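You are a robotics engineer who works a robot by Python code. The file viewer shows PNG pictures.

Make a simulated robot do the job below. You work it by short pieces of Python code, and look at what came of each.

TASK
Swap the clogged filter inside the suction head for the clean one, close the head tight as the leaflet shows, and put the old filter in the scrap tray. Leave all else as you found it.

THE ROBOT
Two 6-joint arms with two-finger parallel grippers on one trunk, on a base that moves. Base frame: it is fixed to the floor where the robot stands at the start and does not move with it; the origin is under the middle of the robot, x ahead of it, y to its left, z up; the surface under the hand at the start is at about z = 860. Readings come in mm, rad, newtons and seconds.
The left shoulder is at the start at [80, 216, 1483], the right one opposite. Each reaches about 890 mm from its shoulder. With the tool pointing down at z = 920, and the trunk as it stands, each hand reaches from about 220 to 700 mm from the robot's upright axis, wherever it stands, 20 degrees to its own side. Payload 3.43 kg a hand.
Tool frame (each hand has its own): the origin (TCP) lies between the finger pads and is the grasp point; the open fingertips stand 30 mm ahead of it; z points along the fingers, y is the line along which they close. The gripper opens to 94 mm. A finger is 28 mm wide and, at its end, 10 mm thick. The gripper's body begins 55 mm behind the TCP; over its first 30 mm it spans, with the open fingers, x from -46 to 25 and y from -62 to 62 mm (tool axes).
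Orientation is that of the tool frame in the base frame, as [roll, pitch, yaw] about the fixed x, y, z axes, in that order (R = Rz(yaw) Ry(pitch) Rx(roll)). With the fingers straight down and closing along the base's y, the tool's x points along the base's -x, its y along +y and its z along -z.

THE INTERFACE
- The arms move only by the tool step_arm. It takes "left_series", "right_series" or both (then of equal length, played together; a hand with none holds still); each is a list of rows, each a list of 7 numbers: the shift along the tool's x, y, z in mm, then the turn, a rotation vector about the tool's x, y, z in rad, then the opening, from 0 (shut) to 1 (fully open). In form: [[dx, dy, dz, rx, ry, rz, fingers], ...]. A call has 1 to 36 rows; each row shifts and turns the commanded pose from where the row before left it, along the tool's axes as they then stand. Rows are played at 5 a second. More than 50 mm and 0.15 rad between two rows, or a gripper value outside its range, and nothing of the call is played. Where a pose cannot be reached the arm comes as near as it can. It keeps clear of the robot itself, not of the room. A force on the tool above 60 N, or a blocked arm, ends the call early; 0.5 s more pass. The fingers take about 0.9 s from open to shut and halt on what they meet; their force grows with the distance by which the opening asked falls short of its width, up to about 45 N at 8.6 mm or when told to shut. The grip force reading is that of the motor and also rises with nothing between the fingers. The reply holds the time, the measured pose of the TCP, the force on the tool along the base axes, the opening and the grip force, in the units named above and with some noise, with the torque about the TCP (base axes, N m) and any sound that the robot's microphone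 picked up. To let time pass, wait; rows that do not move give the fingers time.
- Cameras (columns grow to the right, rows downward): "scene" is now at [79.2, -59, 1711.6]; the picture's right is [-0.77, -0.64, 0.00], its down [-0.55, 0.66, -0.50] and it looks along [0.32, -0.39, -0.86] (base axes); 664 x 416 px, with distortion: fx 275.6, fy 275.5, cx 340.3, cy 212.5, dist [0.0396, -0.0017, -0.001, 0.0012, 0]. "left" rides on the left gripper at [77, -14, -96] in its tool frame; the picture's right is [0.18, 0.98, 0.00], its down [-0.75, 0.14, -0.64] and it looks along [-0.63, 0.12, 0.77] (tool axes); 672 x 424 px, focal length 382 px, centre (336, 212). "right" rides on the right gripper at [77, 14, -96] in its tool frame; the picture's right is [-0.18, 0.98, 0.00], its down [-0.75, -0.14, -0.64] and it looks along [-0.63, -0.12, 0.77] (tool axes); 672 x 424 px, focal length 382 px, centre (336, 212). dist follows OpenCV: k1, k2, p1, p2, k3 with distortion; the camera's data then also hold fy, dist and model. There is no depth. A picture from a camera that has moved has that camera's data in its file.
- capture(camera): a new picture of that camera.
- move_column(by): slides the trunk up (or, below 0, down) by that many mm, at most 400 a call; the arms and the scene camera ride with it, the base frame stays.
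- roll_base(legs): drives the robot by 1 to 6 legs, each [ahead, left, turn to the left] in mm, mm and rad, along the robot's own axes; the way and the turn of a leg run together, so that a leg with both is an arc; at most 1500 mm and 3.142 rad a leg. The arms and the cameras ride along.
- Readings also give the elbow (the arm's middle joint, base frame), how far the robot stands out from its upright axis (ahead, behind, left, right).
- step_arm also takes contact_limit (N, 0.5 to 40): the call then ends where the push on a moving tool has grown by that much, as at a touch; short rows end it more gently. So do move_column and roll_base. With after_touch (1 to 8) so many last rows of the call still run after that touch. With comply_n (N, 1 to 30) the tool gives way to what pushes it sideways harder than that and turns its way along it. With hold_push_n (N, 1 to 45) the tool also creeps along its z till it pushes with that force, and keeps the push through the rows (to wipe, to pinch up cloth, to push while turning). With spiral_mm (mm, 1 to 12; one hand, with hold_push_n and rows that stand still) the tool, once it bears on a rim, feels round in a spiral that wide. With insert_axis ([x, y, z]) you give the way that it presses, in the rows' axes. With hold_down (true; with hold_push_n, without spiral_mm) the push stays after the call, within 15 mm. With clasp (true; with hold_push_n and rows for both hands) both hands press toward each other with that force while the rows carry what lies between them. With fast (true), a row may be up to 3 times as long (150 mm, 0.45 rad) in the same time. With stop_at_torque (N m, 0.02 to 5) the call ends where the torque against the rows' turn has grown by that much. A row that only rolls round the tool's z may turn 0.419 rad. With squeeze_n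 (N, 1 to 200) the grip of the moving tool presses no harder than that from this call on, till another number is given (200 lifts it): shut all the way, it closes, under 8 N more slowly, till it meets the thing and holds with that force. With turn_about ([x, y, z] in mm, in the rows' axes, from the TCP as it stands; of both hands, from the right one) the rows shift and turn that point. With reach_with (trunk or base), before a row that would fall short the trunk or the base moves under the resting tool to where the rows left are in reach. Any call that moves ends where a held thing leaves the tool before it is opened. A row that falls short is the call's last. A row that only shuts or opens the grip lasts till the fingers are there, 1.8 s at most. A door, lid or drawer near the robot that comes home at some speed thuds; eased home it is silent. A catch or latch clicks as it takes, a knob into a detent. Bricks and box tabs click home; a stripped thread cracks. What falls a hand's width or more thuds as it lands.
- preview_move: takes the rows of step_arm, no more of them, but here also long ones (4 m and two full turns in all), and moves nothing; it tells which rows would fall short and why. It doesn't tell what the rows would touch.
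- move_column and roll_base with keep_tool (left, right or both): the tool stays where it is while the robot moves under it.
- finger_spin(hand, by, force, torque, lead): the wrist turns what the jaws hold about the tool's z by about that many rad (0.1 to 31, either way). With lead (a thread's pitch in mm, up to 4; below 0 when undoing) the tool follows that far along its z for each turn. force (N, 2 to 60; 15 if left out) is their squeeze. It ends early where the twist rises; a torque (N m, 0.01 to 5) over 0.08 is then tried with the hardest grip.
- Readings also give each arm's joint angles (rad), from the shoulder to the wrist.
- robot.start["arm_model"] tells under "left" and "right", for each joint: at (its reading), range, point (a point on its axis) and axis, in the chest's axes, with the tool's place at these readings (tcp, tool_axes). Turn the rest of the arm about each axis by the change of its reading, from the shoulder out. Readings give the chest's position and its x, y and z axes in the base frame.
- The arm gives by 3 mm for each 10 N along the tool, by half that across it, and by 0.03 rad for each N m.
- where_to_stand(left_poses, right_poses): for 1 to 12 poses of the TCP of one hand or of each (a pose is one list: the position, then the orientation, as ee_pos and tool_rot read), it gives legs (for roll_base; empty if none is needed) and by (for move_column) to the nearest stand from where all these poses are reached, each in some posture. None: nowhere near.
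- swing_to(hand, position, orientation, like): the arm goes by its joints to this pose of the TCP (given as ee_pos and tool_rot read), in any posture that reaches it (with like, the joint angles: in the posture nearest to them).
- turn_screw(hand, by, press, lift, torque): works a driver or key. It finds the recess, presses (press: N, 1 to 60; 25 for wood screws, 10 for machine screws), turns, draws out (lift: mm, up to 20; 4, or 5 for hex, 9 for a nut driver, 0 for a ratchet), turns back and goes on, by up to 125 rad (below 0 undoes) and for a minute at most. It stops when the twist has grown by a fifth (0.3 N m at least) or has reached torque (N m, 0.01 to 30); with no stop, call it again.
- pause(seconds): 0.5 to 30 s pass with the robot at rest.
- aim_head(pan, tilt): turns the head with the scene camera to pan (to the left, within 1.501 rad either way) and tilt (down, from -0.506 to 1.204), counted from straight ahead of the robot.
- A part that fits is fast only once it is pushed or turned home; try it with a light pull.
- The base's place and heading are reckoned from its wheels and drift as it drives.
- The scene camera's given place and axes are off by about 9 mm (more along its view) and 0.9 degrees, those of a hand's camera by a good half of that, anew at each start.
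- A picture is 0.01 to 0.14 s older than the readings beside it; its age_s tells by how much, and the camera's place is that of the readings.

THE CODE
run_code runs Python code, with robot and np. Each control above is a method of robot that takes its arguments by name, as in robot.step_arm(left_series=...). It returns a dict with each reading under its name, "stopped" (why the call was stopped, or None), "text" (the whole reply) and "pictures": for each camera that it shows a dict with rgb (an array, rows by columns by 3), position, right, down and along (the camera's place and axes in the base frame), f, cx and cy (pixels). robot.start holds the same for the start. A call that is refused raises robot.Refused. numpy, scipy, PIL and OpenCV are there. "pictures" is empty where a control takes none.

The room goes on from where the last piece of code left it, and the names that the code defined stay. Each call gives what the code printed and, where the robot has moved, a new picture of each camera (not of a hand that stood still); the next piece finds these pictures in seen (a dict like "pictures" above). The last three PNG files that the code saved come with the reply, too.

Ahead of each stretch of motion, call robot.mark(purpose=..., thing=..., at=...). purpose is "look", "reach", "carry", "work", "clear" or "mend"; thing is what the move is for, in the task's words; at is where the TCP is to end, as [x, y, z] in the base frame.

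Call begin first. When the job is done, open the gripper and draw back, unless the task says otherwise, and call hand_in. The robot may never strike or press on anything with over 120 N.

Request:
begin()

```text
The code runs in /workdir/runs/start0.
clock: 0.0
left_ee_pos: [558.4, -22.7, 1097.8]
left_tool_rot: [3.14, -0.001, 3.141]
left_ft_force: [-0.2, 0.1, 1.1]
left_wrist_torque: [0.0, 0.01, -0.02]
left_finger_gap: 94.0
left_gripper_force: 0.0
left_joint angles: [-0.463, 0.585, 0.0, 1.424, 0.0, -2.011, 0.463]
left_elbow: [285.3, 113.2, 1201.3]
right_ee_pos: [242.8, -703.5, 1008.2]
right_tool_rot: [-3.141, 0.0, 3.142]
right_ft_force: [-0.6, -0.4, -0.3]
right_wrist_torque: [0.02, -0.01, 0.0]
right_finger_gap: 93.9
right_gripper_force: 0.0
right_joint angles: [1.25, 0.468, 0.0, 1.339, 0.0, -1.805, -1.25]
right_elbow: [143.4, -399.1, 1178.5]
trunk travel left (down, up): [-814.0, 26.0]
robot x, y, heading: [4.6, -5.4, -0.001]
stands out: [611.0, 332.0, 309.0, 765.0]
chest position: [0.7, -1.3, 1483.7]
chest axes: [[1.0, 0.0, -0.0002], [0.0, 1.0, 0.0002], [0.0002, -0.0002, 1.0]]
head pan, tilt: [-0.876, 1.044]
at 0 s; pictures: scene, right, left
```

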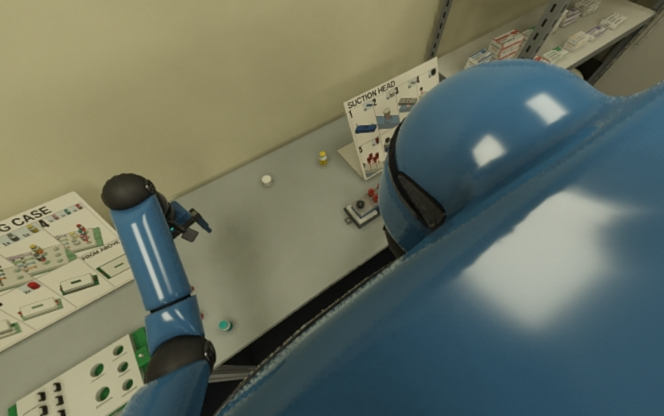

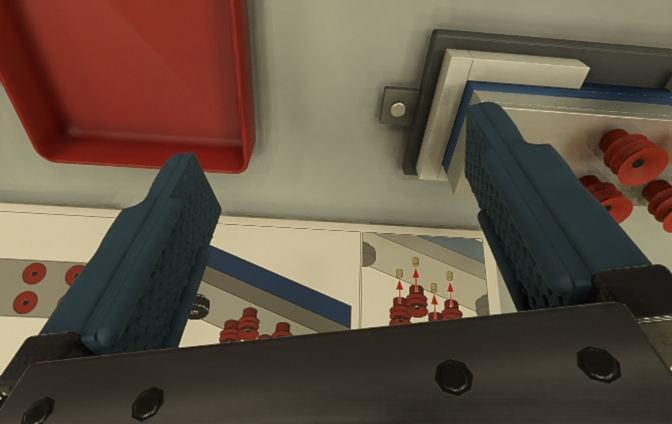

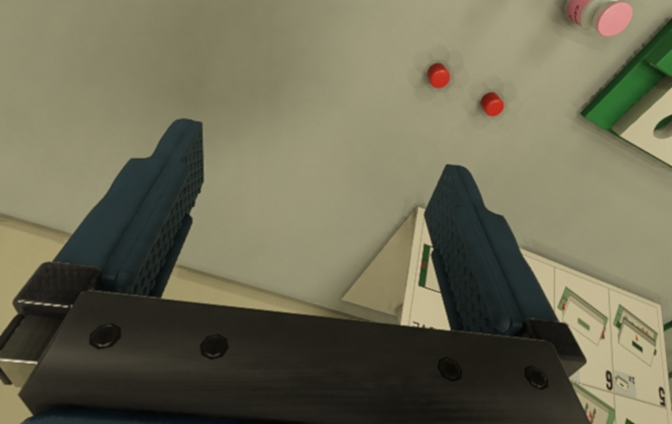

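```python
from PIL import Image
import cv2, json
print(robot.start.keys())
for k,v in robot.start.items():
    if k not in('pictures',): print(k, v)
for k,p in robot.start['pictures'].items():
    print(k,{a:b for a,b in p.items() if a!='rgb'})
def save(p,name,box=None,s=2):
    im=Image.fromarray(p['rgb'] if isinstance(p,dict) else p)
    if box: im=im.crop(box)
    im=im.resize((int(im.width*s),int(im.height*s)),Image.LANCZOS)
    im.save(name)
P=robot.start['pictures']
save(P['scene'],'a.png',(300,40,480,240),6)
save(P['right'],'b.png',None,2)
```

```text
dict_keys(['stopped', 'text', 'clock', 'left_ee_pos', 'left_tool_rot', 'left_ft_force', 'left_wrist_torque', 'left_finger_gap', 'left_gripper_force', 'left_joint angles', 'left_elbow', 'right_ee_pos', 'right_tool_rot', 'right_ft_force', 'right_wrist_torque', 'right_finger_gap', 'right_gripper_force', 'right_joint angles', 'right_elbow', 'trunk travel left (down, up)', 'robot x, y, heading', 'stands out', 'chest position', 'chest axes', 'head pan, tilt', 'pictures', 'arm_model'])
stopped None
text clock: 0.0
left_ee_pos: [558.4, -22.7, 1097.8]
left_tool_rot: [3.14, -0.001, 3.141]
left_ft_force: [-0.2, 0.1, 1.1]
left_wrist_torque: [0.0, 0.01, -0.02]
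left_finger_gap: 94.0
left_gripper_force: 0.0
left_joint angles: [-0.463, 0.585, 0.0, 1.424, 0.0, -2.011, 0.463]
left_elbow: [285.3, 113.2, 1201.3]
right_ee_pos: [242.8, -703.5, 1008.2]
right_tool_rot: [-3.141, 0.0, 3.142]
right_ft_force: [-0.6, -0.4, -0.3]
right_wrist_torque: [0.02, -0.01, 0.0]
right_finger_gap: 93.9
right_gripper_force: 0.0
right_joint angles: [1.25, 0.468, 0.0, 1.339, 0.0, -1.805, -1.25]
right_elbow: [143.4, -399.1, 1178.5]
trunk travel left (down, up): [-814.0, 26.0]
robot x, y, heading: [4.6, -5.4, -0.001]
stands out: [611.0, 332.0, 309.0, 765.0]
chest position: [0.7, -1.3, 1483.7]
chest axes: [[1.0, 0.0, -0.0002], [0.0, 1.0, 0.0002], [0.0002, -0.0002, 1.0]]
head pan, tilt: [-0.876, 1.044]
clock 0.0
left_ee_pos [558.4, -22.7, 1097.8]
left_tool_rot [3.14, -0.001, 3.141]
left_ft_force [-0.2, 0.1, 1.1]
left_wrist_torque [0.0, 0.01, -0.02]
left_finger_gap 94.0
left_gripper_force 0.0
left_joint angles [-0.463, 0.585, 0.0, 1.424, 0.0, -2.011, 0.463]
left_elbow [285.3, 113.2, 1201.3]
right_ee_pos [242.8, -703.5, 1008.2]
right_tool_rot [-3.141, 0.0, 3.142]
right_ft_force [-0.6, -0.4, -0.3]
right_wrist_torque [0.02, -0.01, 0.0]
right_finger_gap 93.9
right_gripper_force 0.0
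right_joint angles [1.25, 0.468, 0.0, 1.339, 0.0, -1.805, -1.25]
right_elbow [143.4, -399.1, 1178.5]
trunk travel left (down, up) [-814.0, 26.0]
robot x, y, heading [4.6, -5.4, -0.001]
stands out [611.0, 332.0, 309.0, 765.0]
chest position [0.7, -1.3, 1483.7]
chest axes [[1.0, 0.0, -0.0002], [0.0, 1.0, 0.0002], [0.0002, -0.0002, 1.0]]
head pan, tilt [-0.876, 1.044]
arm_model {'left': {'at': [-0.46251, 0.58538, 0.0, 1.42506, 0.0, -2.0101, 0.46251], 'range': [[-1.8675, 1.8675], [-1.15192, 2.16421], [0.0, 0.0], [0.03491, 2.56563], [-2.86234, 2.86234], [-2.00713, 2.00713], [-3.00197, 3.00197]], 'point': [[79.7, 215.9, 102.1], [79.7, 215.9, 0.2], [133.5, 189.1, -90.4], [286.6, 112.7, -281.4], [383.0, 64.7, -271.6], [557.8, -22.5, -179.7], [557.9, -22.5, -249.7]], 'axis': [[-0.0002, 0.0002, 1.0], [-0.4462, -0.895, 0.0001], [0.0, 0.0, 0.0], [-0.4462, -0.895, 0.0001], [-0.8098, 0.4037, -0.4258], [-0.4461, -0.895, 0.0], [-0.0005, 0.0003, 1.0]], 'slides': [False, False, False, False, False, False, False], 'tcp': [558.0, -22.6, -384.7], 'tool_axes': [[-1.0, 0.0, -0.0005], [0.0, 1.0, -0.0003], [0.0005, -0.0003, -1.0]]}, 'right': {'at': [1.25, 0.46757, 0.0, 1.33779, 0.0, -1.80537, -1.25], 'range': [[-1.8675, 1.8675], [-1.15192, 2.16421], [0.0, 0.0], [0.03491, 2.56563], [-2.86234, 2.86234], [-2.00713, 2.00713], [-3.00197, 3.00197]], 'point': [[79.7, -215.4, 102.1], [79.7, -215.4, 0.3], [95.2, -261.9, -96.8], [141.7, -401.8, -306.5], [175.6, -503.8, -318.9], [241.8, -703.1, -268.6], [241.8, -703.1, -338.6]], 'axis': [[0.0002, -0.0002, -1.0], [-0.949, -0.3154, -0.0001], [0.0, 0.0, 0.0], [-0.949, -0.3154, -0.0001], [0.3067, -0.9229, 0.2328], [-0.949, -0.3154, -0.0001], [0.0001, -0.0003, -1.0]], 'slides': [False, False, False, False, False, False, False], 'tcp': [241.9, -703.1, -473.6], 'tool_axes':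 [[-1.0, 0.0, -0.0001], [0.0, 1.0, -0.0003], [0.0001, -0.0003, -1.0]]}}
scene {'position': array([  79.2,  -59. , 1711.6]), 'right': array([-0.7684, -0.64  ,  0.    ]), 'down': array([-0.5533,  0.6643, -0.5025]), 'along': array([ 0.3215, -0.3861, -0.8646]), 'f': 275.6, 'cx': 340.3, 'cy': 212.5, 'fy': 275.5, 'dist': array([ 0.0396, -0.0017, -0.001 ,  0.0012,  0.    ]), 'model': 'radial', 'age_s': 0.098}
right {'position': array([ 165.8, -687.6, 1105.8]), 'right': array([ 0.1836,  0.983 , -0.0019]), 'down': array([ 0.7539, -0.1396,  0.642 ]), 'along': array([ 0.6308, -0.1193, -0.7667]), 'f': 381.6, 'cx': 336.0, 'cy': 212.0, 'age_s': 0.098}
left {'position': array([ 480.7,  -38.3, 1193.8]), 'right': array([-1.839e-01,  9.829e-01, -5.000e-04]), 'down': array([0.7528, 0.1411, 0.6429]), 'along': array([ 0.632 ,  0.1178, -0.7659]), 'f': 381.6, 'cx': 336.0, 'cy': 212.0, 'age_s': 0.097}
at 0 s; pictures: a.png, b.png
```

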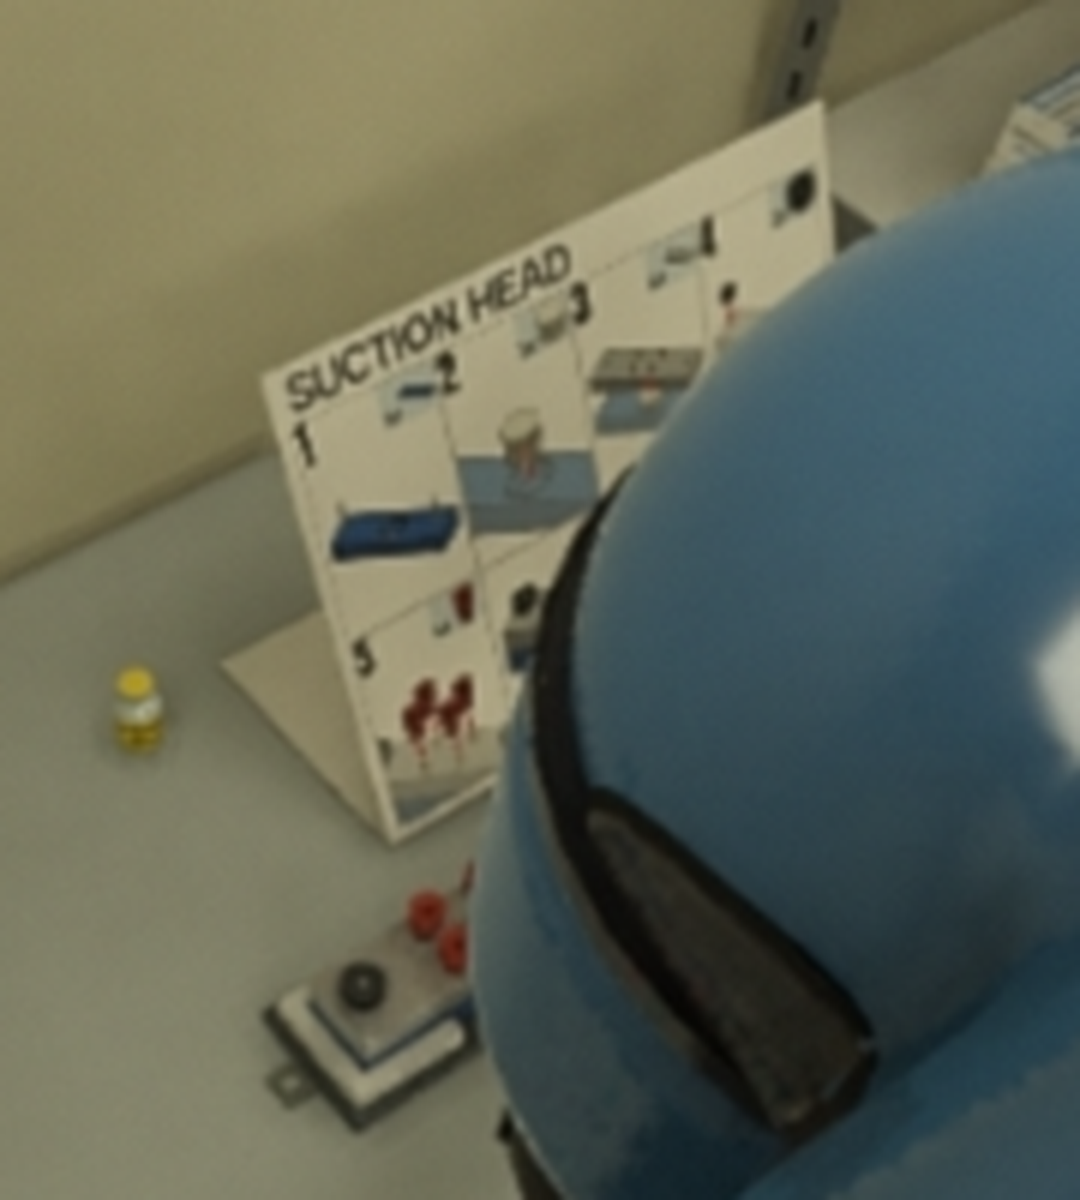

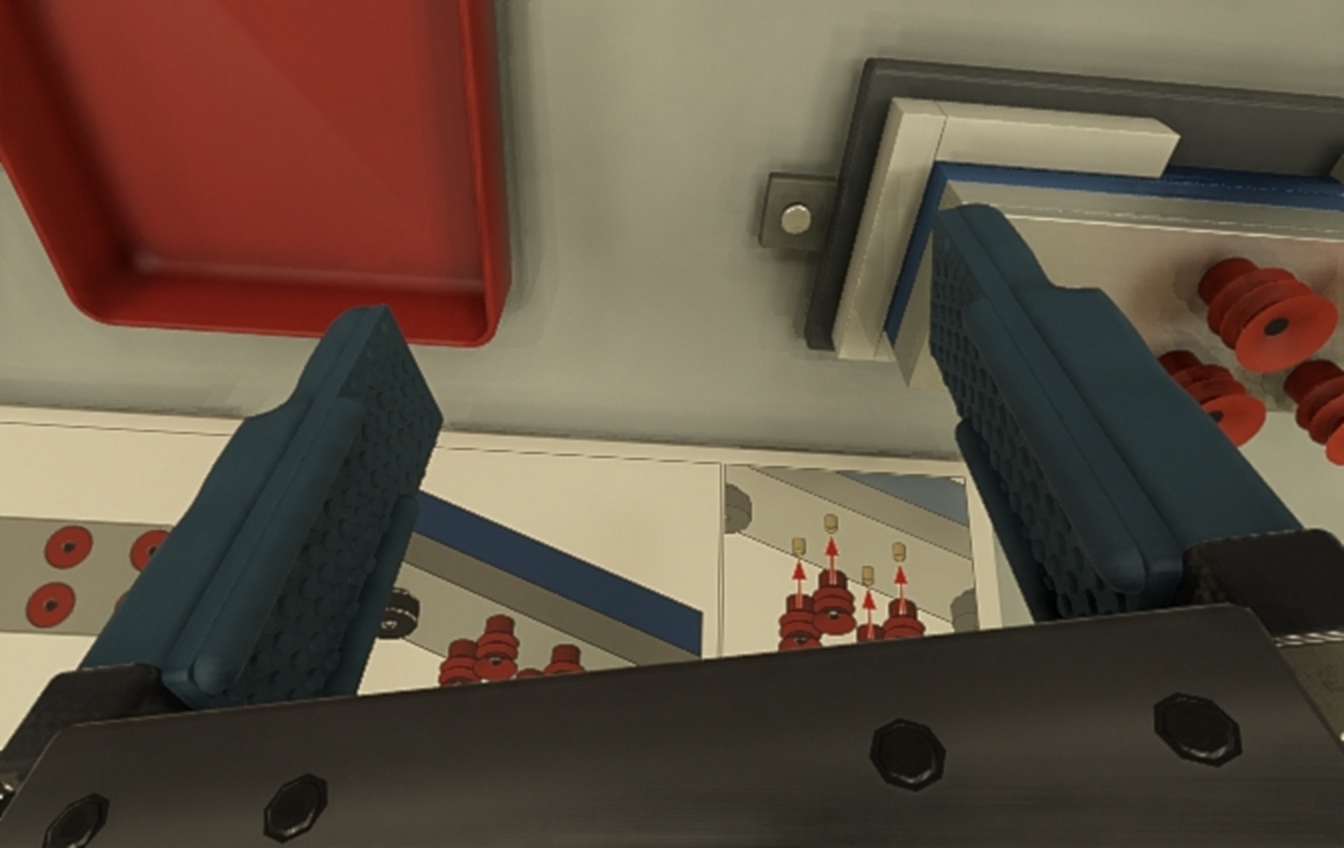

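```python
from scipy.spatial.transform import Rotation as Rot
def ray(p,u,v):
    if 'dist' in p:
        K=np.array([[p['f'],0,p['cx']],[0,p.get('fy',p['f']),p['cy']],[0,0,1]])
        x,y=cv2.undistortPoints(np.array([[[u,v]]],float),K,np.array(p['dist'],float))[0,0]
    else:
        x=(u-p['cx'])/p['f'];y=(v-p['cy'])/p['f']
    d=np.array(p['along'])+x*np.array(p['right'])+y*np.array(p['down'])
    return d/np.linalg.norm(d)
def hit(p,u,v,z=860):
    d=ray(p,u,v);o=np.array(p['position'])
    return o+d*(z-o[2])/d[2]
def proj(p,X):
    X=np.array(X,float)-np.array(p['position'])
    c=np.array([X@p['right'],X@p['down'],X@p['along']])
    if 'dist' in p:
        K=np.array([[p['f'],0,p['cx']],[0,p.get('fy',p['f']),p['cy']],[0,0,1]])
        return cv2.projectPoints(c[None],np.zeros(3),np.zeros(3),K,np.array(p['dist'],float))[0][0,0]
    return np.array([p['cx']+p['f']*c[0]/c[2],p['cy']+p['f']*c[1]/c[2]])
np.set_printoptions(precision=1,suppress=True)
S=P['scene'];R=P['right']
for n,uv in dict(front1=(215,368),front2=(385,249),back1=(180,199),back2=(345,116),tealcap=(225,326),white=(267,181),yellow=(323,163),leafL=(366,181),leafback=(337,151),bolt=(348,221),fixc1=(344,210),fixc2=(359,228),green=(140,335)).items():
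    print(n,hit(S,*uv))
for n,uv in dict(bolt=(398,109),c1=(434,30),c2=(404,173),tray=(245,172),tray2=(45,160),leaf1=(0,203),leaf2=(490,227)).items():
    print(n,hit(R,*uv))
```

```text
front1 [345.9 141.4 860. ]
front2 [ 192.6 -426.5  860. ]
back1 [ 879.9 -109.5  860. ]
back2 [ 698.2 -834.7  860. ]
tealcap [408.9  60.2 860. ]
white [ 699.8 -367.   860. ]
yellow [ 594.8 -570.4  860. ]
leafL [ 409.5 -609.2  860. ]
leafback [ 592.7 -654.5  860. ]
bolt [ 353.  -430.1  860. ]
fixc1 [ 392.3 -455.8  860. ]
fixc2 [ 306.5 -433.   860. ]
green [572.  222.1 860. ]
bolt [ 285.3 -667.2  860. ]
c1 [ 238.7 -641.9  860. ]
c2 [ 338.9 -666.9  860. ]
tray [ 315.6 -787.6  860. ]
tray2 [ 277.7 -932.6  860. ]
leaf1 [ 308.  -996.8  860. ]
leaf2 [ 409.  -597.6  860. ]
at 0 s; pictures: none, as the robot has not moved
```

```python
robot.mark(purpose="look",thing="bench and the way to the suction head",at=[242.8,-703.5,1008.2])
r=robot.aim_head(pan=-0.35,tilt=1.15)
print(r['text'])
c=robot.capture(camera='scene')
S1=c['pictures']['scene']
save(S1,'a.png',None,2)
```

```text
clock: 1.4
left_ee_pos: [558.4, -22.7, 1097.8]
left_tool_rot: [3.14, -0.001, 3.141]
left_ft_force: [1.0, -0.2, 0.2]
left_wrist_torque: [-0.01, 0.0, 0.02]
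left_finger_gap: 94.0
left_gripper_force: 0.1
left_joint angles: [-0.463, 0.585, 0.0, 1.424, 0.0, -2.011, 0.463]
left_elbow: [285.3, 113.2, 1201.3]
right_ee_pos: [242.7, -703.5, 1008.2]
right_tool_rot: [-3.141, 0.0, 3.142]
right_ft_force: [0.4, -0.2, -0.5]
right_wrist_torque: [-0.01, -0.01, 0.0]
right_finger_gap: 93.9
right_gripper_force: 0.0
right_joint angles: [1.25, 0.468, 0.0, 1.339, 0.0, -1.805, -1.25]
right_elbow: [143.4, -399.1, 1178.5]
trunk travel left (down, up): [-814.0, 26.0]
robot x, y, heading: [4.6, -5.4, -0.001]
stands out: [611.0, 332.0, 309.0, 765.0]
chest position: [0.7, -1.3, 1483.7]
chest axes: [[1.0, 0.0, -0.0002], [0.0, 1.0, 0.0002], [0.0002, -0.0002, 1.0]]
head pan, tilt: [-0.351, 1.15]
at 1 s; pictures: scene, a.png
```

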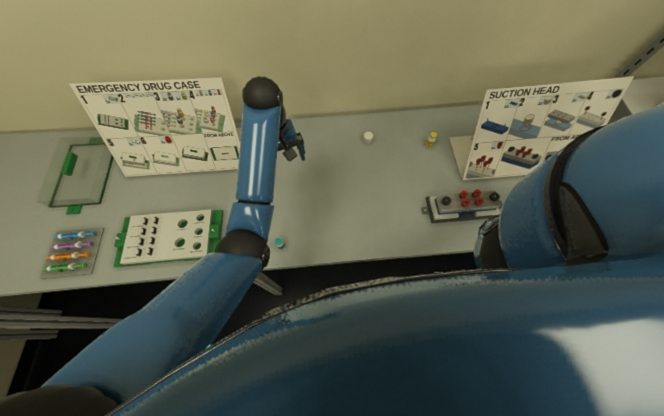

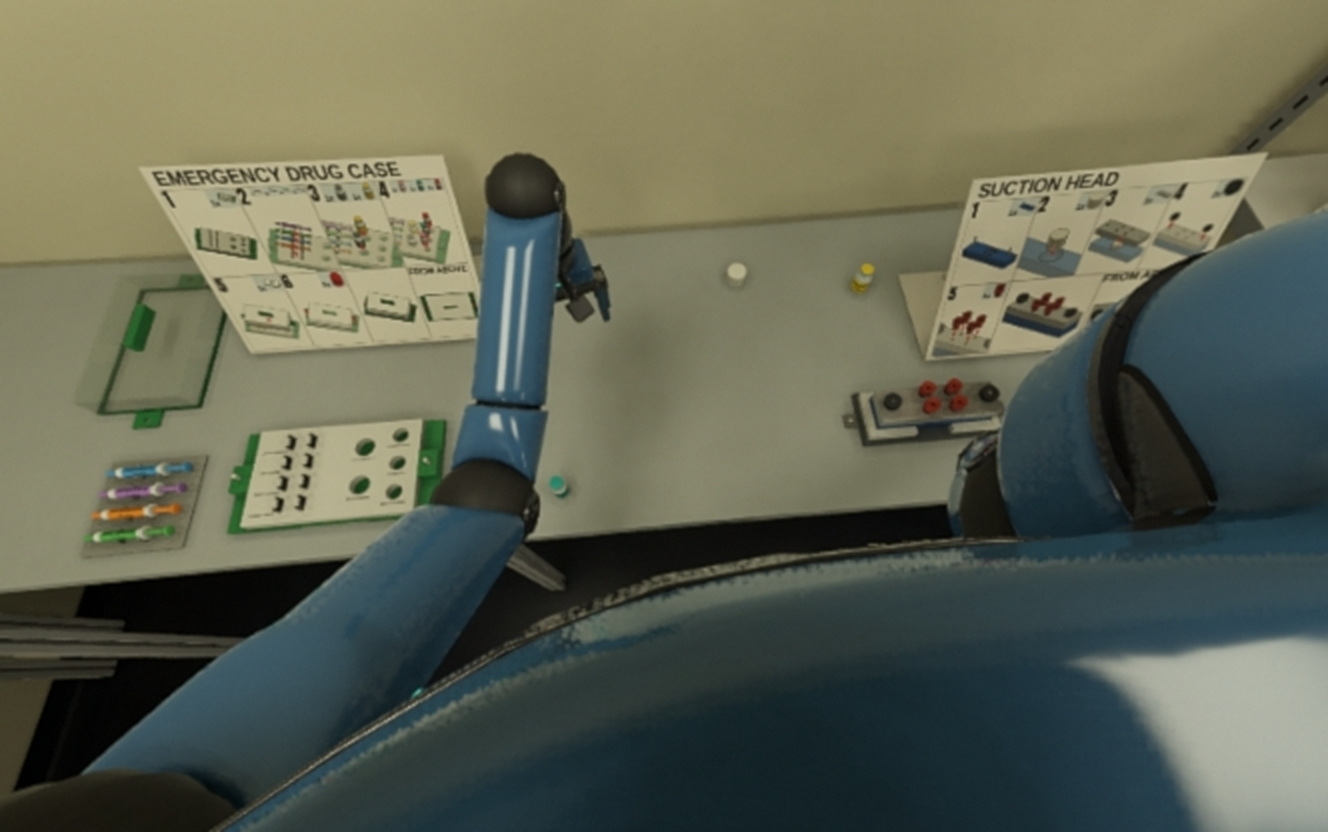

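```python
def avg(cam,n=6):
    ps=[robot.capture(camera=cam)['pictures'][cam] for _ in range(n)]
    p=dict(ps[-1]);p['rgb']=np.mean([q['rgb'].astype(float) for q in ps],0).round().astype(np.uint8)
    return p
S1=avg('scene')
save(S1,'a.png',(440,60,650,240),6)
save(S1,'b.png',(340,110,460,170),8)
for n,uv in dict(front1=(270,271),front2=(474,253),front0=(0,296),leafL=(464,179),leafback=(450,137),white=(368,140),leg=(282,294)).items():
    print(n,hit(S1,*uv), hit(S1,*uv,z=0))
def tri(obs):
    A=np.zeros((3,3));b=np.zeros(3)
    for p,u,v in obs:
        d=ray(p,u,v);M=np.eye(3)-np.outer(d,d);A+=M;b+=M@np.array(p['position'])
    X=np.linalg.solve(A,b)
    return X,[np.round(proj(p,X)-[u,v],1) for p,u,v in obs]
for z in (1000,1050,1100,1150): print(z,hit(S1,487,90,z),hit(S1,633,77,z))
```

```text
front1 [337.4 116.2 860. ] [585.9 258.5   0. ]
front2 [ 174.5 -496.2  860. ] [ 257. -978.    0.]
front0 [534.4 840.8 860. ] [ 983.6 1721.4   -0. ]
leafL [ 419.2 -604.6  860. ] [  751.1 -1196.7     0. ]
leafback [ 598.4 -648.8  860. ] [ 1112.8 -1286.     -0. ]
white [ 693.7 -354.4  860. ] [1305.3 -691.6    0. ]
leg [259.   99.5 860. ] [427.7 224.8   0. ]
1000 [ 646.  -756.7 1000. ] [  518.9 -1226.9  1000. ]
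1050 [ 606.8 -704.6 1050. ] [  488.7 -1141.4  1050. ]
1100 [ 567.5 -652.5 1100. ] [  458.5 -1055.9  1100. ]
1150 [ 528.3 -600.4 1150. ] [ 428.3 -970.5 1150. ]
at 1 s; pictures: a.png, b.png
```

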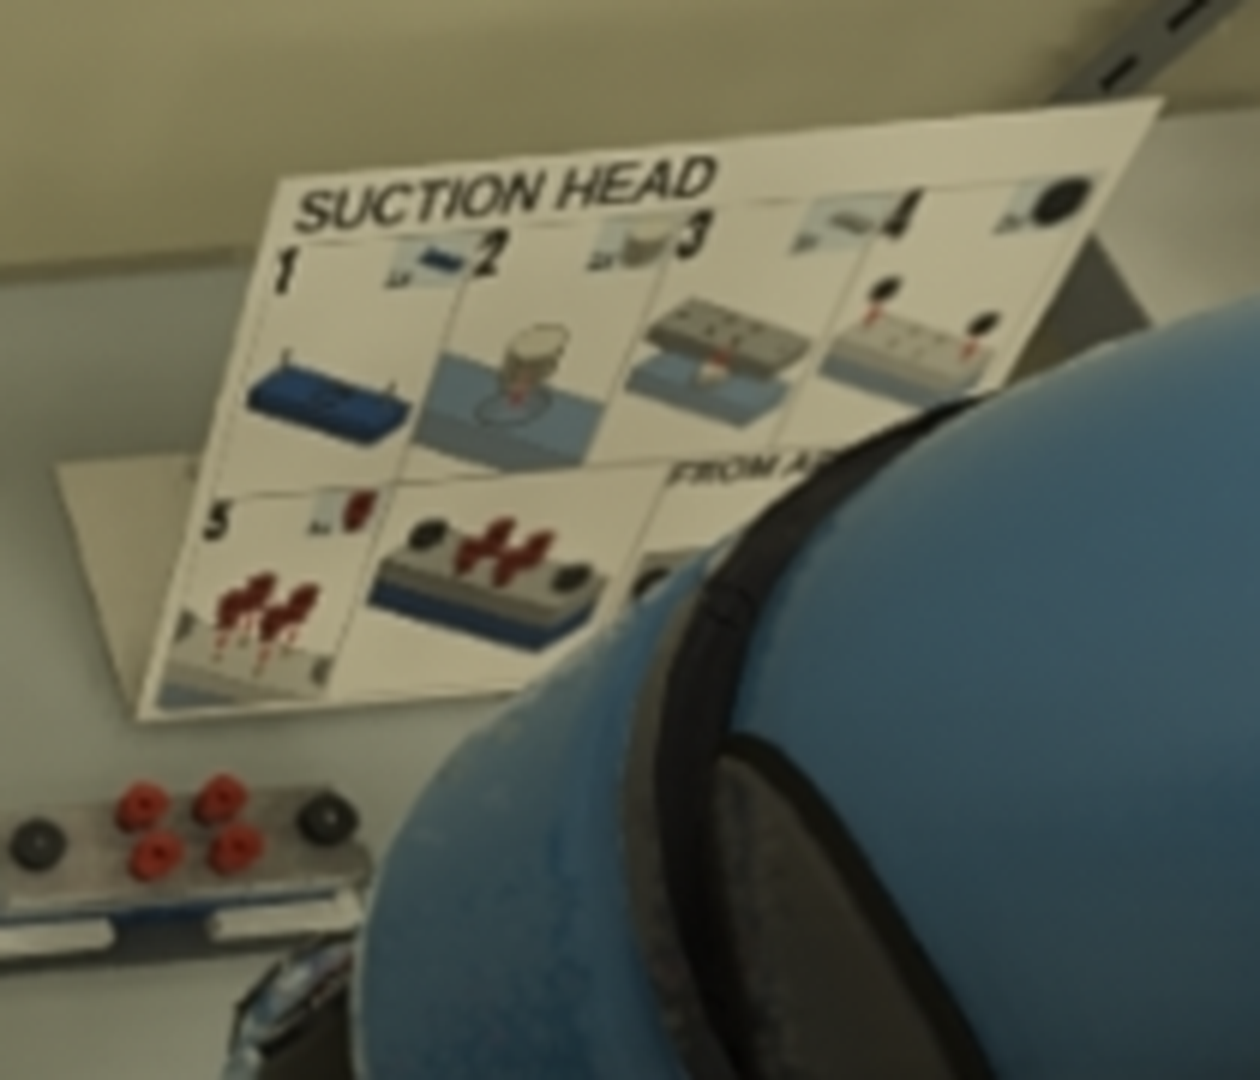

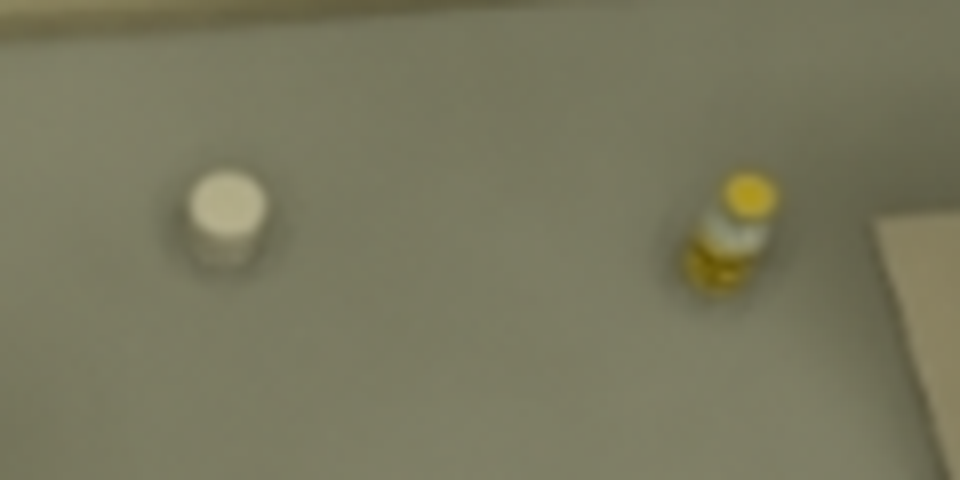

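```python
from scipy.optimize import least_squares
AM=robot.start['arm_model']
def fk(side,q):
    m=AM[side];T=np.eye(4);pts=[]
    for i in range(7):
        ax=np.array(m['axis'][i]);pt=np.array(m['point'][i])
        pts.append((T@np.r_[pt,1])[:3])
        if np.linalg.norm(ax)<.5: continue
        Rm=Rot.from_rotvec(ax/np.linalg.norm(ax)*(q[i]-m['at'][i])).as_matrix()
        A=np.eye(4);A[:3,:3]=Rm;A[:3,3]=pt-Rm@pt
        T=T@A
    return (T@np.r_[m['tcp'],1])[:3],T[:3,:3]@np.array(m['tool_axes']).T,pts
idx=[0,1,3,4,5,6]
def ik(side,p,Rm,q0=None):
    m=AM[side];q0=np.array(m['at'] if q0 is None else q0,float);rg=np.array(m['range'])[idx]
    def f(x):
        q=np.zeros(7);q[idx]=x;a,b,_=fk(side,q)
        return np.r_[a-p,300*Rot.from_matrix(b@Rm.T).as_rotvec()]
    s=least_squares(f,np.clip(q0[idx],rg[:,0]+1e-3,rg[:,1]-1e-3),bounds=(rg[:,0],rg[:,1]))
    q=np.zeros(7);q[idx]=s.x
    return q,np.linalg.norm(s.fun)
def Rdown(yaw=0,pitch=0):
    # yaw: heading of the hand (camera looks that way); pitch>0 leans fingers forward
    return Rot.from_euler('z',yaw).as_matrix()@Rot.from_euler('y',-pitch).as_matrix()@np.diag([-1.,1,-1])
np.set_printoptions(precision=2,suppress=True)
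tg=[('left',762,-162,885,0),('left',762,-162,960,0),('left',451,-447,905,0),('left',451,-447,1000,0),('right',451,-375,935,0),('right',451,-520,935,0),('right',451,-447,1020,0),('right',451,-447,920,np.pi/2),('right',430,-730,920,0),('right',340,-447,890,np.pi/2)]
for nb in (6,60,100):
  for tb in (-330,):
    for dz in (0,-50,-100,-150,-200):
        out=[]
        for s,n,t,z,yw in tg:
            q,e=ik(s,np.array([n-nb,t-tb,z-(1483.7+dz)]),Rdown(yw))
            out.append(round(e))
        print(nb,tb,dz,out)
```

```text
6 -330 0 [87, 56, 0, 0, 0, 0, 0, 0, 0, 0]
6 -330 -50 [66, 38, 0, 0, 0, 0, 33, 0, 0, 0]
6 -330 -100 [47, 24, 0, 22, 4, 10, 68, 0, 0, 0]
6 -330 -150 [31, 12, 0, 56, 40, 46, 103, 33, 32, 16]
6 -330 -200 [18, 4, 25, 88, 75, 80, 137, 68, 67, 50]
60 -330 0 [47, 14, 0, 0, 0, 0, 3, 0, 0, 0]
60 -330 -50 [25, 0, 0, 1, 0, 0, 38, 0, 0, 0]
60 -330 -100 [5, 0, 0, 36, 11, 14, 73, 3, 2, 0]
60 -330 -150 [0, 0, 5, 71, 47, 49, 107, 38, 37, 10]
60 -330 -200 [0, 0, 40, 104, 81, 83, 141, 73, 72, 44]
100 -330 0 [18, 0, 0, 0, 0, 0, 3, 0, 0, 0]
100 -330 -50 [0, 0, 0, 9, 0, 0, 38, 0, 0, 0]
100 -330 -100 [0, 0, 0, 44, 14, 13, 72, 3, 3, 0]
100 -330 -150 [0, 0, 12, 79, 48, 47, 106, 38, 38, 4]
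100 -330 -200 [0, 7, 48, 113, 83, 81, 140, 72, 73, 36]
at 1 s; pictures: none, as the robot has not moved
```

```python
TH=np.radians(-15)
Rt=Rot.from_euler('z',TH).as_matrix()   # bench (n,t,z)->base
def W(n,t,z): return Rt@np.array([n,t,z],float)
def B(p): return Rt.T@np.array(p,float)
tg=[('left',762,-162,900,0),('left',762,-162,960,0),('left',451,-447,915,0),('left',451,-447,1000,0),('left',540,-40,1010,0),('right',451,-375,935,0),('right',451,-520,935,0),('right',451,-447,1030,0),('right',451,-447,920,np.pi/2),('right',451,-447,920,-np.pi/2),('right',430,-730,920,0),('right',340,-447,890,np.pi/2),('right',417,-617,1008,.26)]
for nb,tb,h,dz in [(6,-260,-25,0),(6,-260,-25,-30),(30,-260,-25,0),(30,-300,-25,0),(30,-300,-30,0),(30,-300,-30,-30),(20,-300,-35,0),(40,-320,-30,0)]:
    Rh=Rot.from_euler('z',h,degrees=True).as_matrix()
    out=[]
    for s,n,t,z,yw in tg:
        q,e=ik(s,Rh.T@np.array([n-nb,t-tb,z-(1483.7+dz)]),Rh.T@Rdown(yw))
        out.append(round(e))
    print(nb,tb,h,dz,out)
print(robot.where_to_stand(left_poses=[list(W(762,-162,900))+[np.pi,0,np.pi+TH],list(W(451,-447,915))+[np.pi,0,np.pi+TH]],right_poses=[list(W(451,-375,935))+[np.pi,0,np.pi+TH],list(W(451,-447,1020))+[np.pi,0,np.pi+TH],list(W(430,-730,920))+[np.pi,0,np.pi+TH]]))
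```

```text
6 -260 -25 0 [19, 0, 0, 0, 0, 0, 0, 0, 0, 0, 0, 0, 0]
6 -260 -25 -30 [6, 0, 0, 0, 13, 0, 0, 5, 0, 0, 0, 0, 0]
30 -260 -25 0 [2, 0, 0, 0, 0, 0, 0, 0, 0, 0, 0, 0, 0]
30 -300 -25 0 [0, 0, 0, 0, 0, 0, 0, 0, 0, 0, 0, 0, 0]
30 -300 -30 0 [0, 0, 0, 0, 0, 0, 0, 0, 0, 0, 0, 0, 0]
30 -300 -30 -30 [0, 0, 0, 4, 15, 0, 0, 4, 0, 0, 0, 0, 0]
20 -300 -35 0 [0, 0, 0, 0, 0, 0, 0, 0, 0, 0, 0, 0, 0]
40 -320 -30 0 [0, 0, 0, 0, 0, 0, 0, 0, 0, 0, 0, 0, 0]
{'stopped': None, 'text': 'legs: None\nby: None', 'legs': None, 'by': None, 'pictures': {}}
at 1 s; pictures: scene
```

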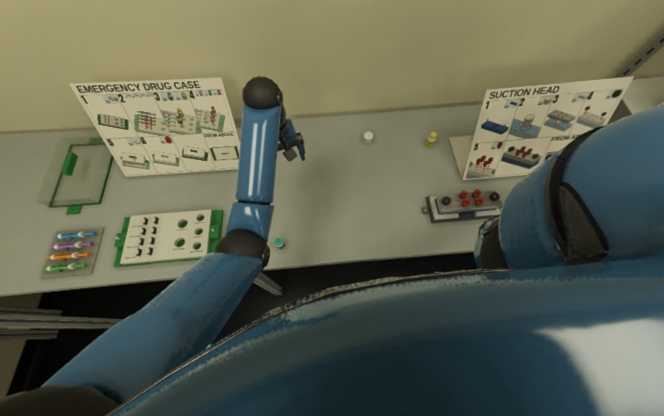

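```python
from scipy.spatial.transform import Slerp
ST=dict(r)
def upd(r):
    for k,v in r.items():
        if k!='pictures': ST[k]=v
    return r
def pose(side):
    return np.array(ST[side+'_ee_pos'],float),Rot.from_euler('xyz',ST[side+'_tool_rot']).as_matrix()
GR={'left':1.0,'right':1.0}
def rows_for(side,wps,step=40,rstep=0.12,start=None):
    p,Rm=start if start is not None else pose(side);g=GR[side];rows=[]
    for wp in wps:
        p1=np.array(wp[0],float);R1=Rm if wp[1] is None else wp[1];g1=g if len(wp)<3 or wp[2] is None else wp[2]
        st=wp[3] if len(wp)>3 else step
        rv=Rot.from_matrix(Rm.T@R1).as_rotvec()
        n=max(1,int(np.ceil(max(np.linalg.norm(p1-p)/st,np.linalg.norm(rv)/rstep)-1e-6)))
        d=(p1-p)/n
        for i in range(n):
            rows.append([float(x) for x in np.r_[Rm.T@d,rv/n,g+(g1-g)*(i+1)/n]])
            Rm=Rm@Rot.from_rotvec(rv/n).as_matrix()
        p=p1;g=g1
    return rows
def brief(r,sides=('left','right')):
    print('t',r.get('clock'),'stopped:',r['stopped'])
    for s in sides:
        p,Rm=pose(s)
        print(s,'bench',B(p),'rot',ST[s+'_tool_rot'],'F',ST[s+'_ft_force'],'T',ST[s+'_wrist_torque'],'gap',ST[s+'_finger_gap'],'gf',ST[s+'_gripper_force'])
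    known=('clock','left_','right_','trunk travel','robot x','stands out','chest','head pan')
    for l in r['text'].split('\n'):
        if not l.startswith(known): print('  >',l)
def go(side,wps,step=40,rstep=0.12,**kw):
    rows=rows_for(side,wps,step,rstep)
    r=upd(robot.step_arm(**{side+'_series':rows},**kw))
    GR[side]=min(1,max(0,rows[-1][6]))
    brief(r,(side,));return r
def RD(yaw=0,pitch=0): return Rdown(TH+np.radians(yaw),np.radians(pitch))

robot.mark(purpose="reach",thing="clean filter",at=list(W(530,-40,1010)))
r=go('left',[(W(530,-40,1010),RD(-10))])
p0=np.array(ST['robot x, y, heading'][:2]);h1=np.radians(-45)
d=W(30,-300,0)[:2]-p0
c,s=np.cos(-h1/2),np.sin(-h1/2)
leg=np.array([[c,-s],[s,c]])@d/(np.sin(h1/2)/(h1/2))
print(leg)
robot.mark(purpose="reach",thing="suction head",at=[242.8,-703.5,1008.2])
r=upd(robot.roll_base(legs=[[float(leg[0]),float(leg[1]),float(h1)]],keep_tool='both'))
print(r['text'])
```

```text
t 2.9 stopped: None
left bench [ 529.41  -38.9  1010.7 ] rot [3.14, 0.002, 2.713] F [-0.2, 0.6, -0.1] T [0.02, 0.0, 0.02] gap 94.0 gf 0.1
  > left joints allow a turn about the tool's z of: [3.316, -2.618]
[  64.22 -297.89]
clock: 9.9
left_ee_pos: [504.3, -177.8, 1011.2]
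left_tool_rot: [-3.137, 0.004, 2.698]
left_ft_force: [-0.3, -0.2, -0.9]
left_wrist_torque: [-0.01, 0.0, 0.04]
left_finger_gap: 94.0
left_gripper_force: 0.1
left_joint angles: [0.846, 0.01, 0.0, 1.979, 0.003, -1.988, -0.499]
left_elbow: [198.7, -197.6, 1118.4]
right_ee_pos: [243.9, -704.9, 1008.1]
right_tool_rot: [3.141, -0.003, 3.135]
right_ft_force: [-0.5, 0.5, 1.2]
right_wrist_torque: [-0.02, -0.02, -0.01]
right_finger_gap: 93.9
right_gripper_force: 0.0
right_joint angles: [-0.309, 0.262, 0.0, 1.651, -0.002, -1.915, -0.475]
right_elbow: [-35.0, -561.0, 1140.8]
trunk travel left (down, up): [-814.0, 26.0]
robot x, y, heading: [-48.6, -290.8, -0.792]
stands out: [554.0, 400.0, 538.0, 374.0]
chest position: [-49.8, -291.9, 1482.6]
chest axes: [[0.7039, -0.7103, 0.0], [0.7103, 0.7039, -0.0005], [0.0004, 0.0003, 1.0]]
head pan, tilt: [-0.351, 1.15]
at 10 s; pictures: scene, left
```

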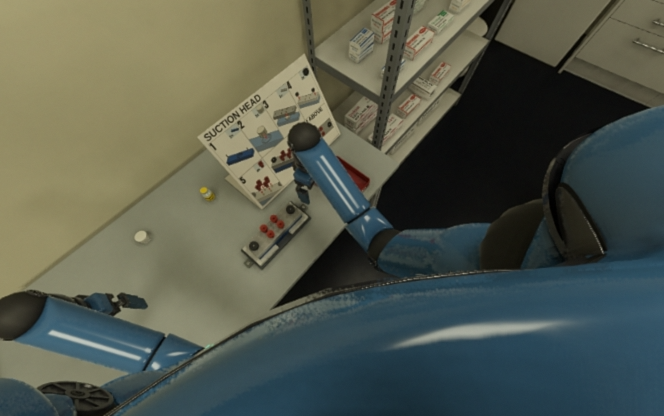

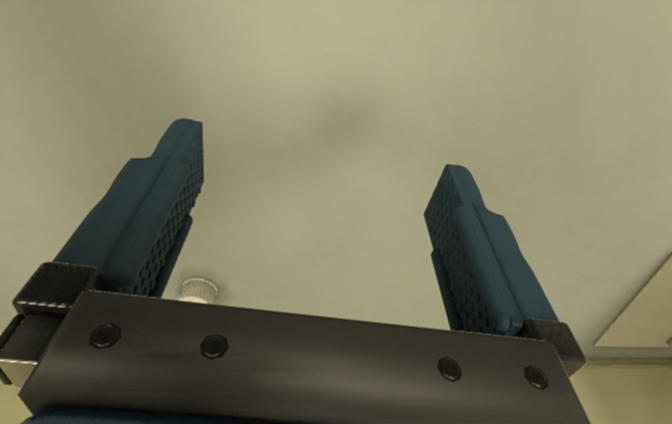

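```python
robot.mark(purpose="look",thing="suction head and leaflet",at=ST['right_ee_pos'])
r=upd(robot.aim_head(pan=0.12,tilt=1.0))
S2=avg('scene',8);R2=avg('right',4);L2=avg('left',4)
save(S2,'a.png',(200,60,500,300),4)
save(R2,'b.png',None,2)
save(L2,'c.png',(150,240,260,320),8)
```

```text
at 11 s; pictures: scene, a.png, b.png, c.png
```

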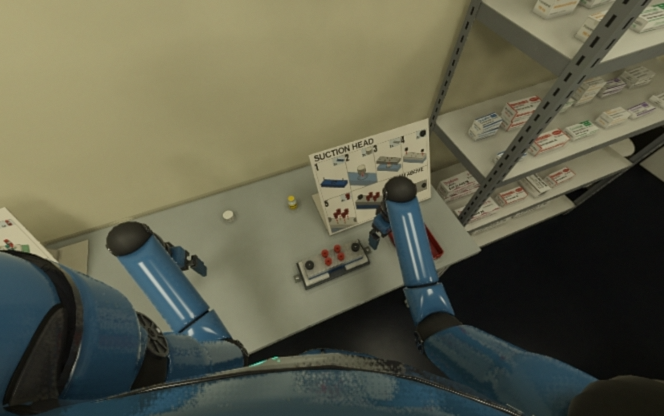

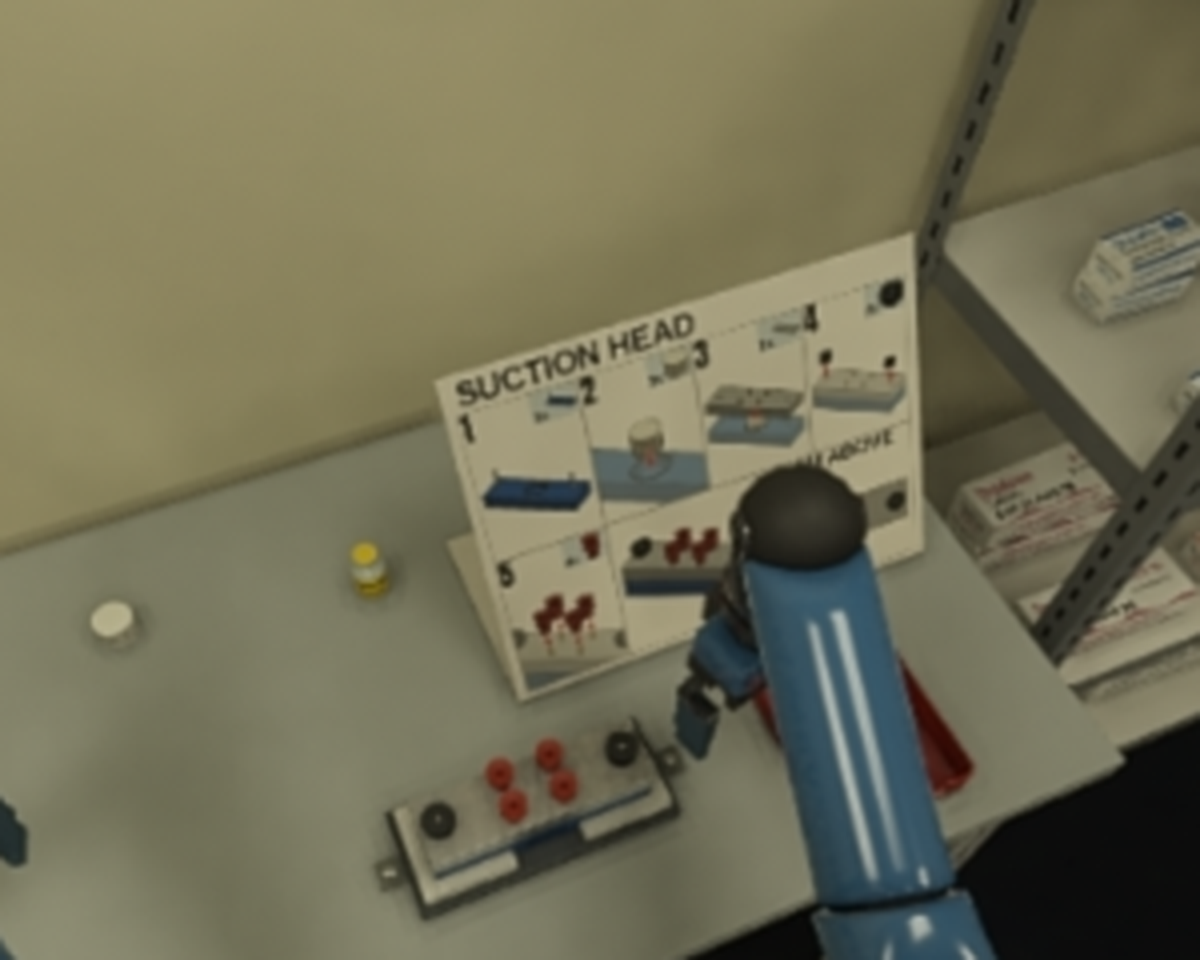

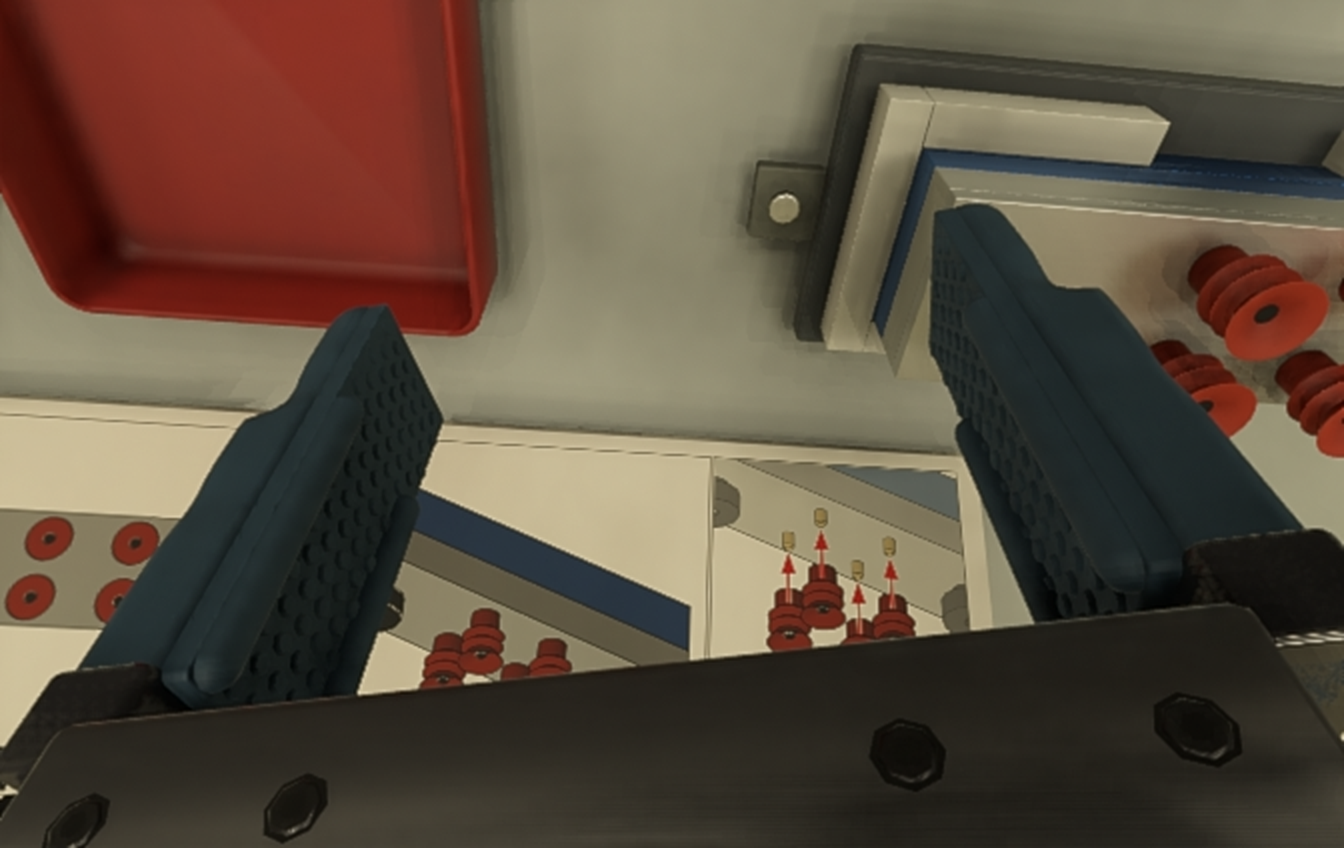

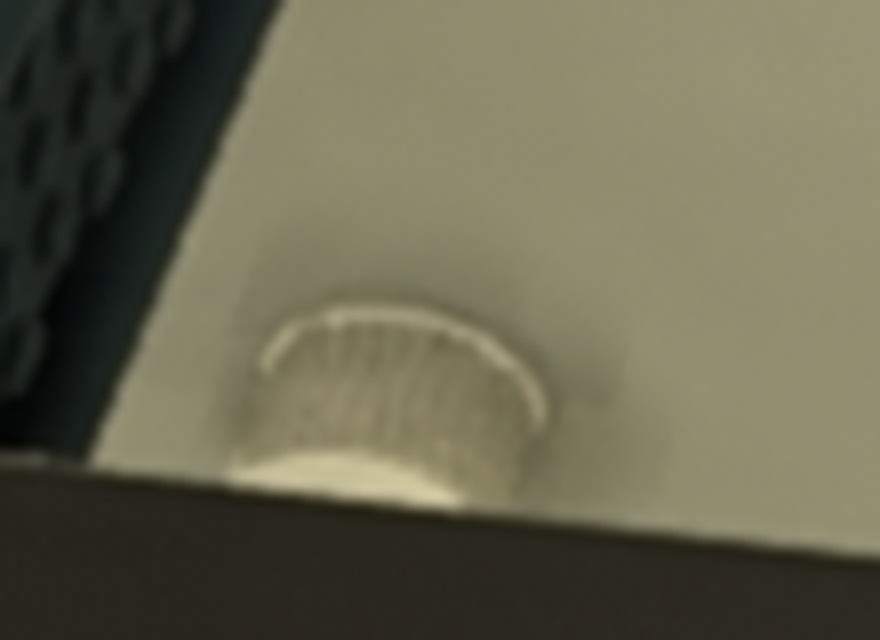

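```python
def snap(cam,n=4):
    ps=[];P_=[];Q=[]
    for _ in range(n):
        c=robot.capture(camera=cam);ps.append(c['pictures'][cam]);upd(c)
    p=dict(ps[-1]);p['rgb']=np.mean([q['rgb'].astype(float) for q in ps],0).round().astype(np.uint8)
    if cam!='scene': p['tp'],p['tR']=pose(cam);p['gap']=ST[cam+'_finger_gap']
    return p
c=robot.capture(camera='right');print(c.keys(),c['text'])
for s,p in(('right',R2),('left',L2)):
    tp,tR=pose(s);p['tp'],p['tR']=tp,tR
    print(s,tR.T@(p['position']-tp),np.round(np.array([tR.T@p[k] for k in('right','down','along')]),4).tolist())
    for x in(14,-14):
        for y in(-47,47): print(x,y,proj(p,tp+tR@[x,y,30]))
for z in(905,915,925): print(z,B(hit(S2,309.5,265,z)),B(hit(S2,355.25,247,z)))
X,e=tri([(S2,200+563/4,60+786/4),(R2,1266/2,314/2)]);print(B(X),e)
X,e=tri([(S2,200+667/4,60+760/4),(R2,784/2,207/2)]);print(B(X),e)
save(R2,'a.png',(150,130,250,230),8);save(R2,'b.png',(440,85,540,185),8)
```

```text
dict_keys(['stopped', 'text', 'taken', 'pictures']) taken
right [ 76.7   16.75 -96.56] [[-0.1836, 0.9829, 0.0007], [-0.7537, -0.1403, -0.642], [-0.6311, -0.1185, 0.7666]]
14 -47 [200.84 145.69]
14 47 [454.59 102.28]
-14 -47 [227.72 202.69]
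-14 47 [453.7 168.6]
left [ 76.55 -15.76 -96.75] [[0.1827, 0.9832, 0.0001], [-0.7548, 0.1402, -0.6408], [-0.63, 0.117, 0.7677]]
14 -47 [215.19 101.89]
14 47 [469.23 145.22]
-14 -47 [216.38 168.29]
-14 47 [442.63 202.38]
905 [ 463.47 -383.93  905.  ] [ 462.67 -540.56  905.  ]
915 [ 459.31 -383.41  915.  ] [ 458.52 -538.11  915.  ]
925 [ 455.15 -382.9   925.  ] [ 454.37 -535.66  925.  ]
[ 428.42 -475.57  951.26] [array([0.3, 1.2]), array([-3.2,  7.8])]
[ 446.09 -578.42  871.22] [array([0.5, 1.5]), array([-1.6,  8. ])]
at 11 s; pictures: a.png, b.png
```

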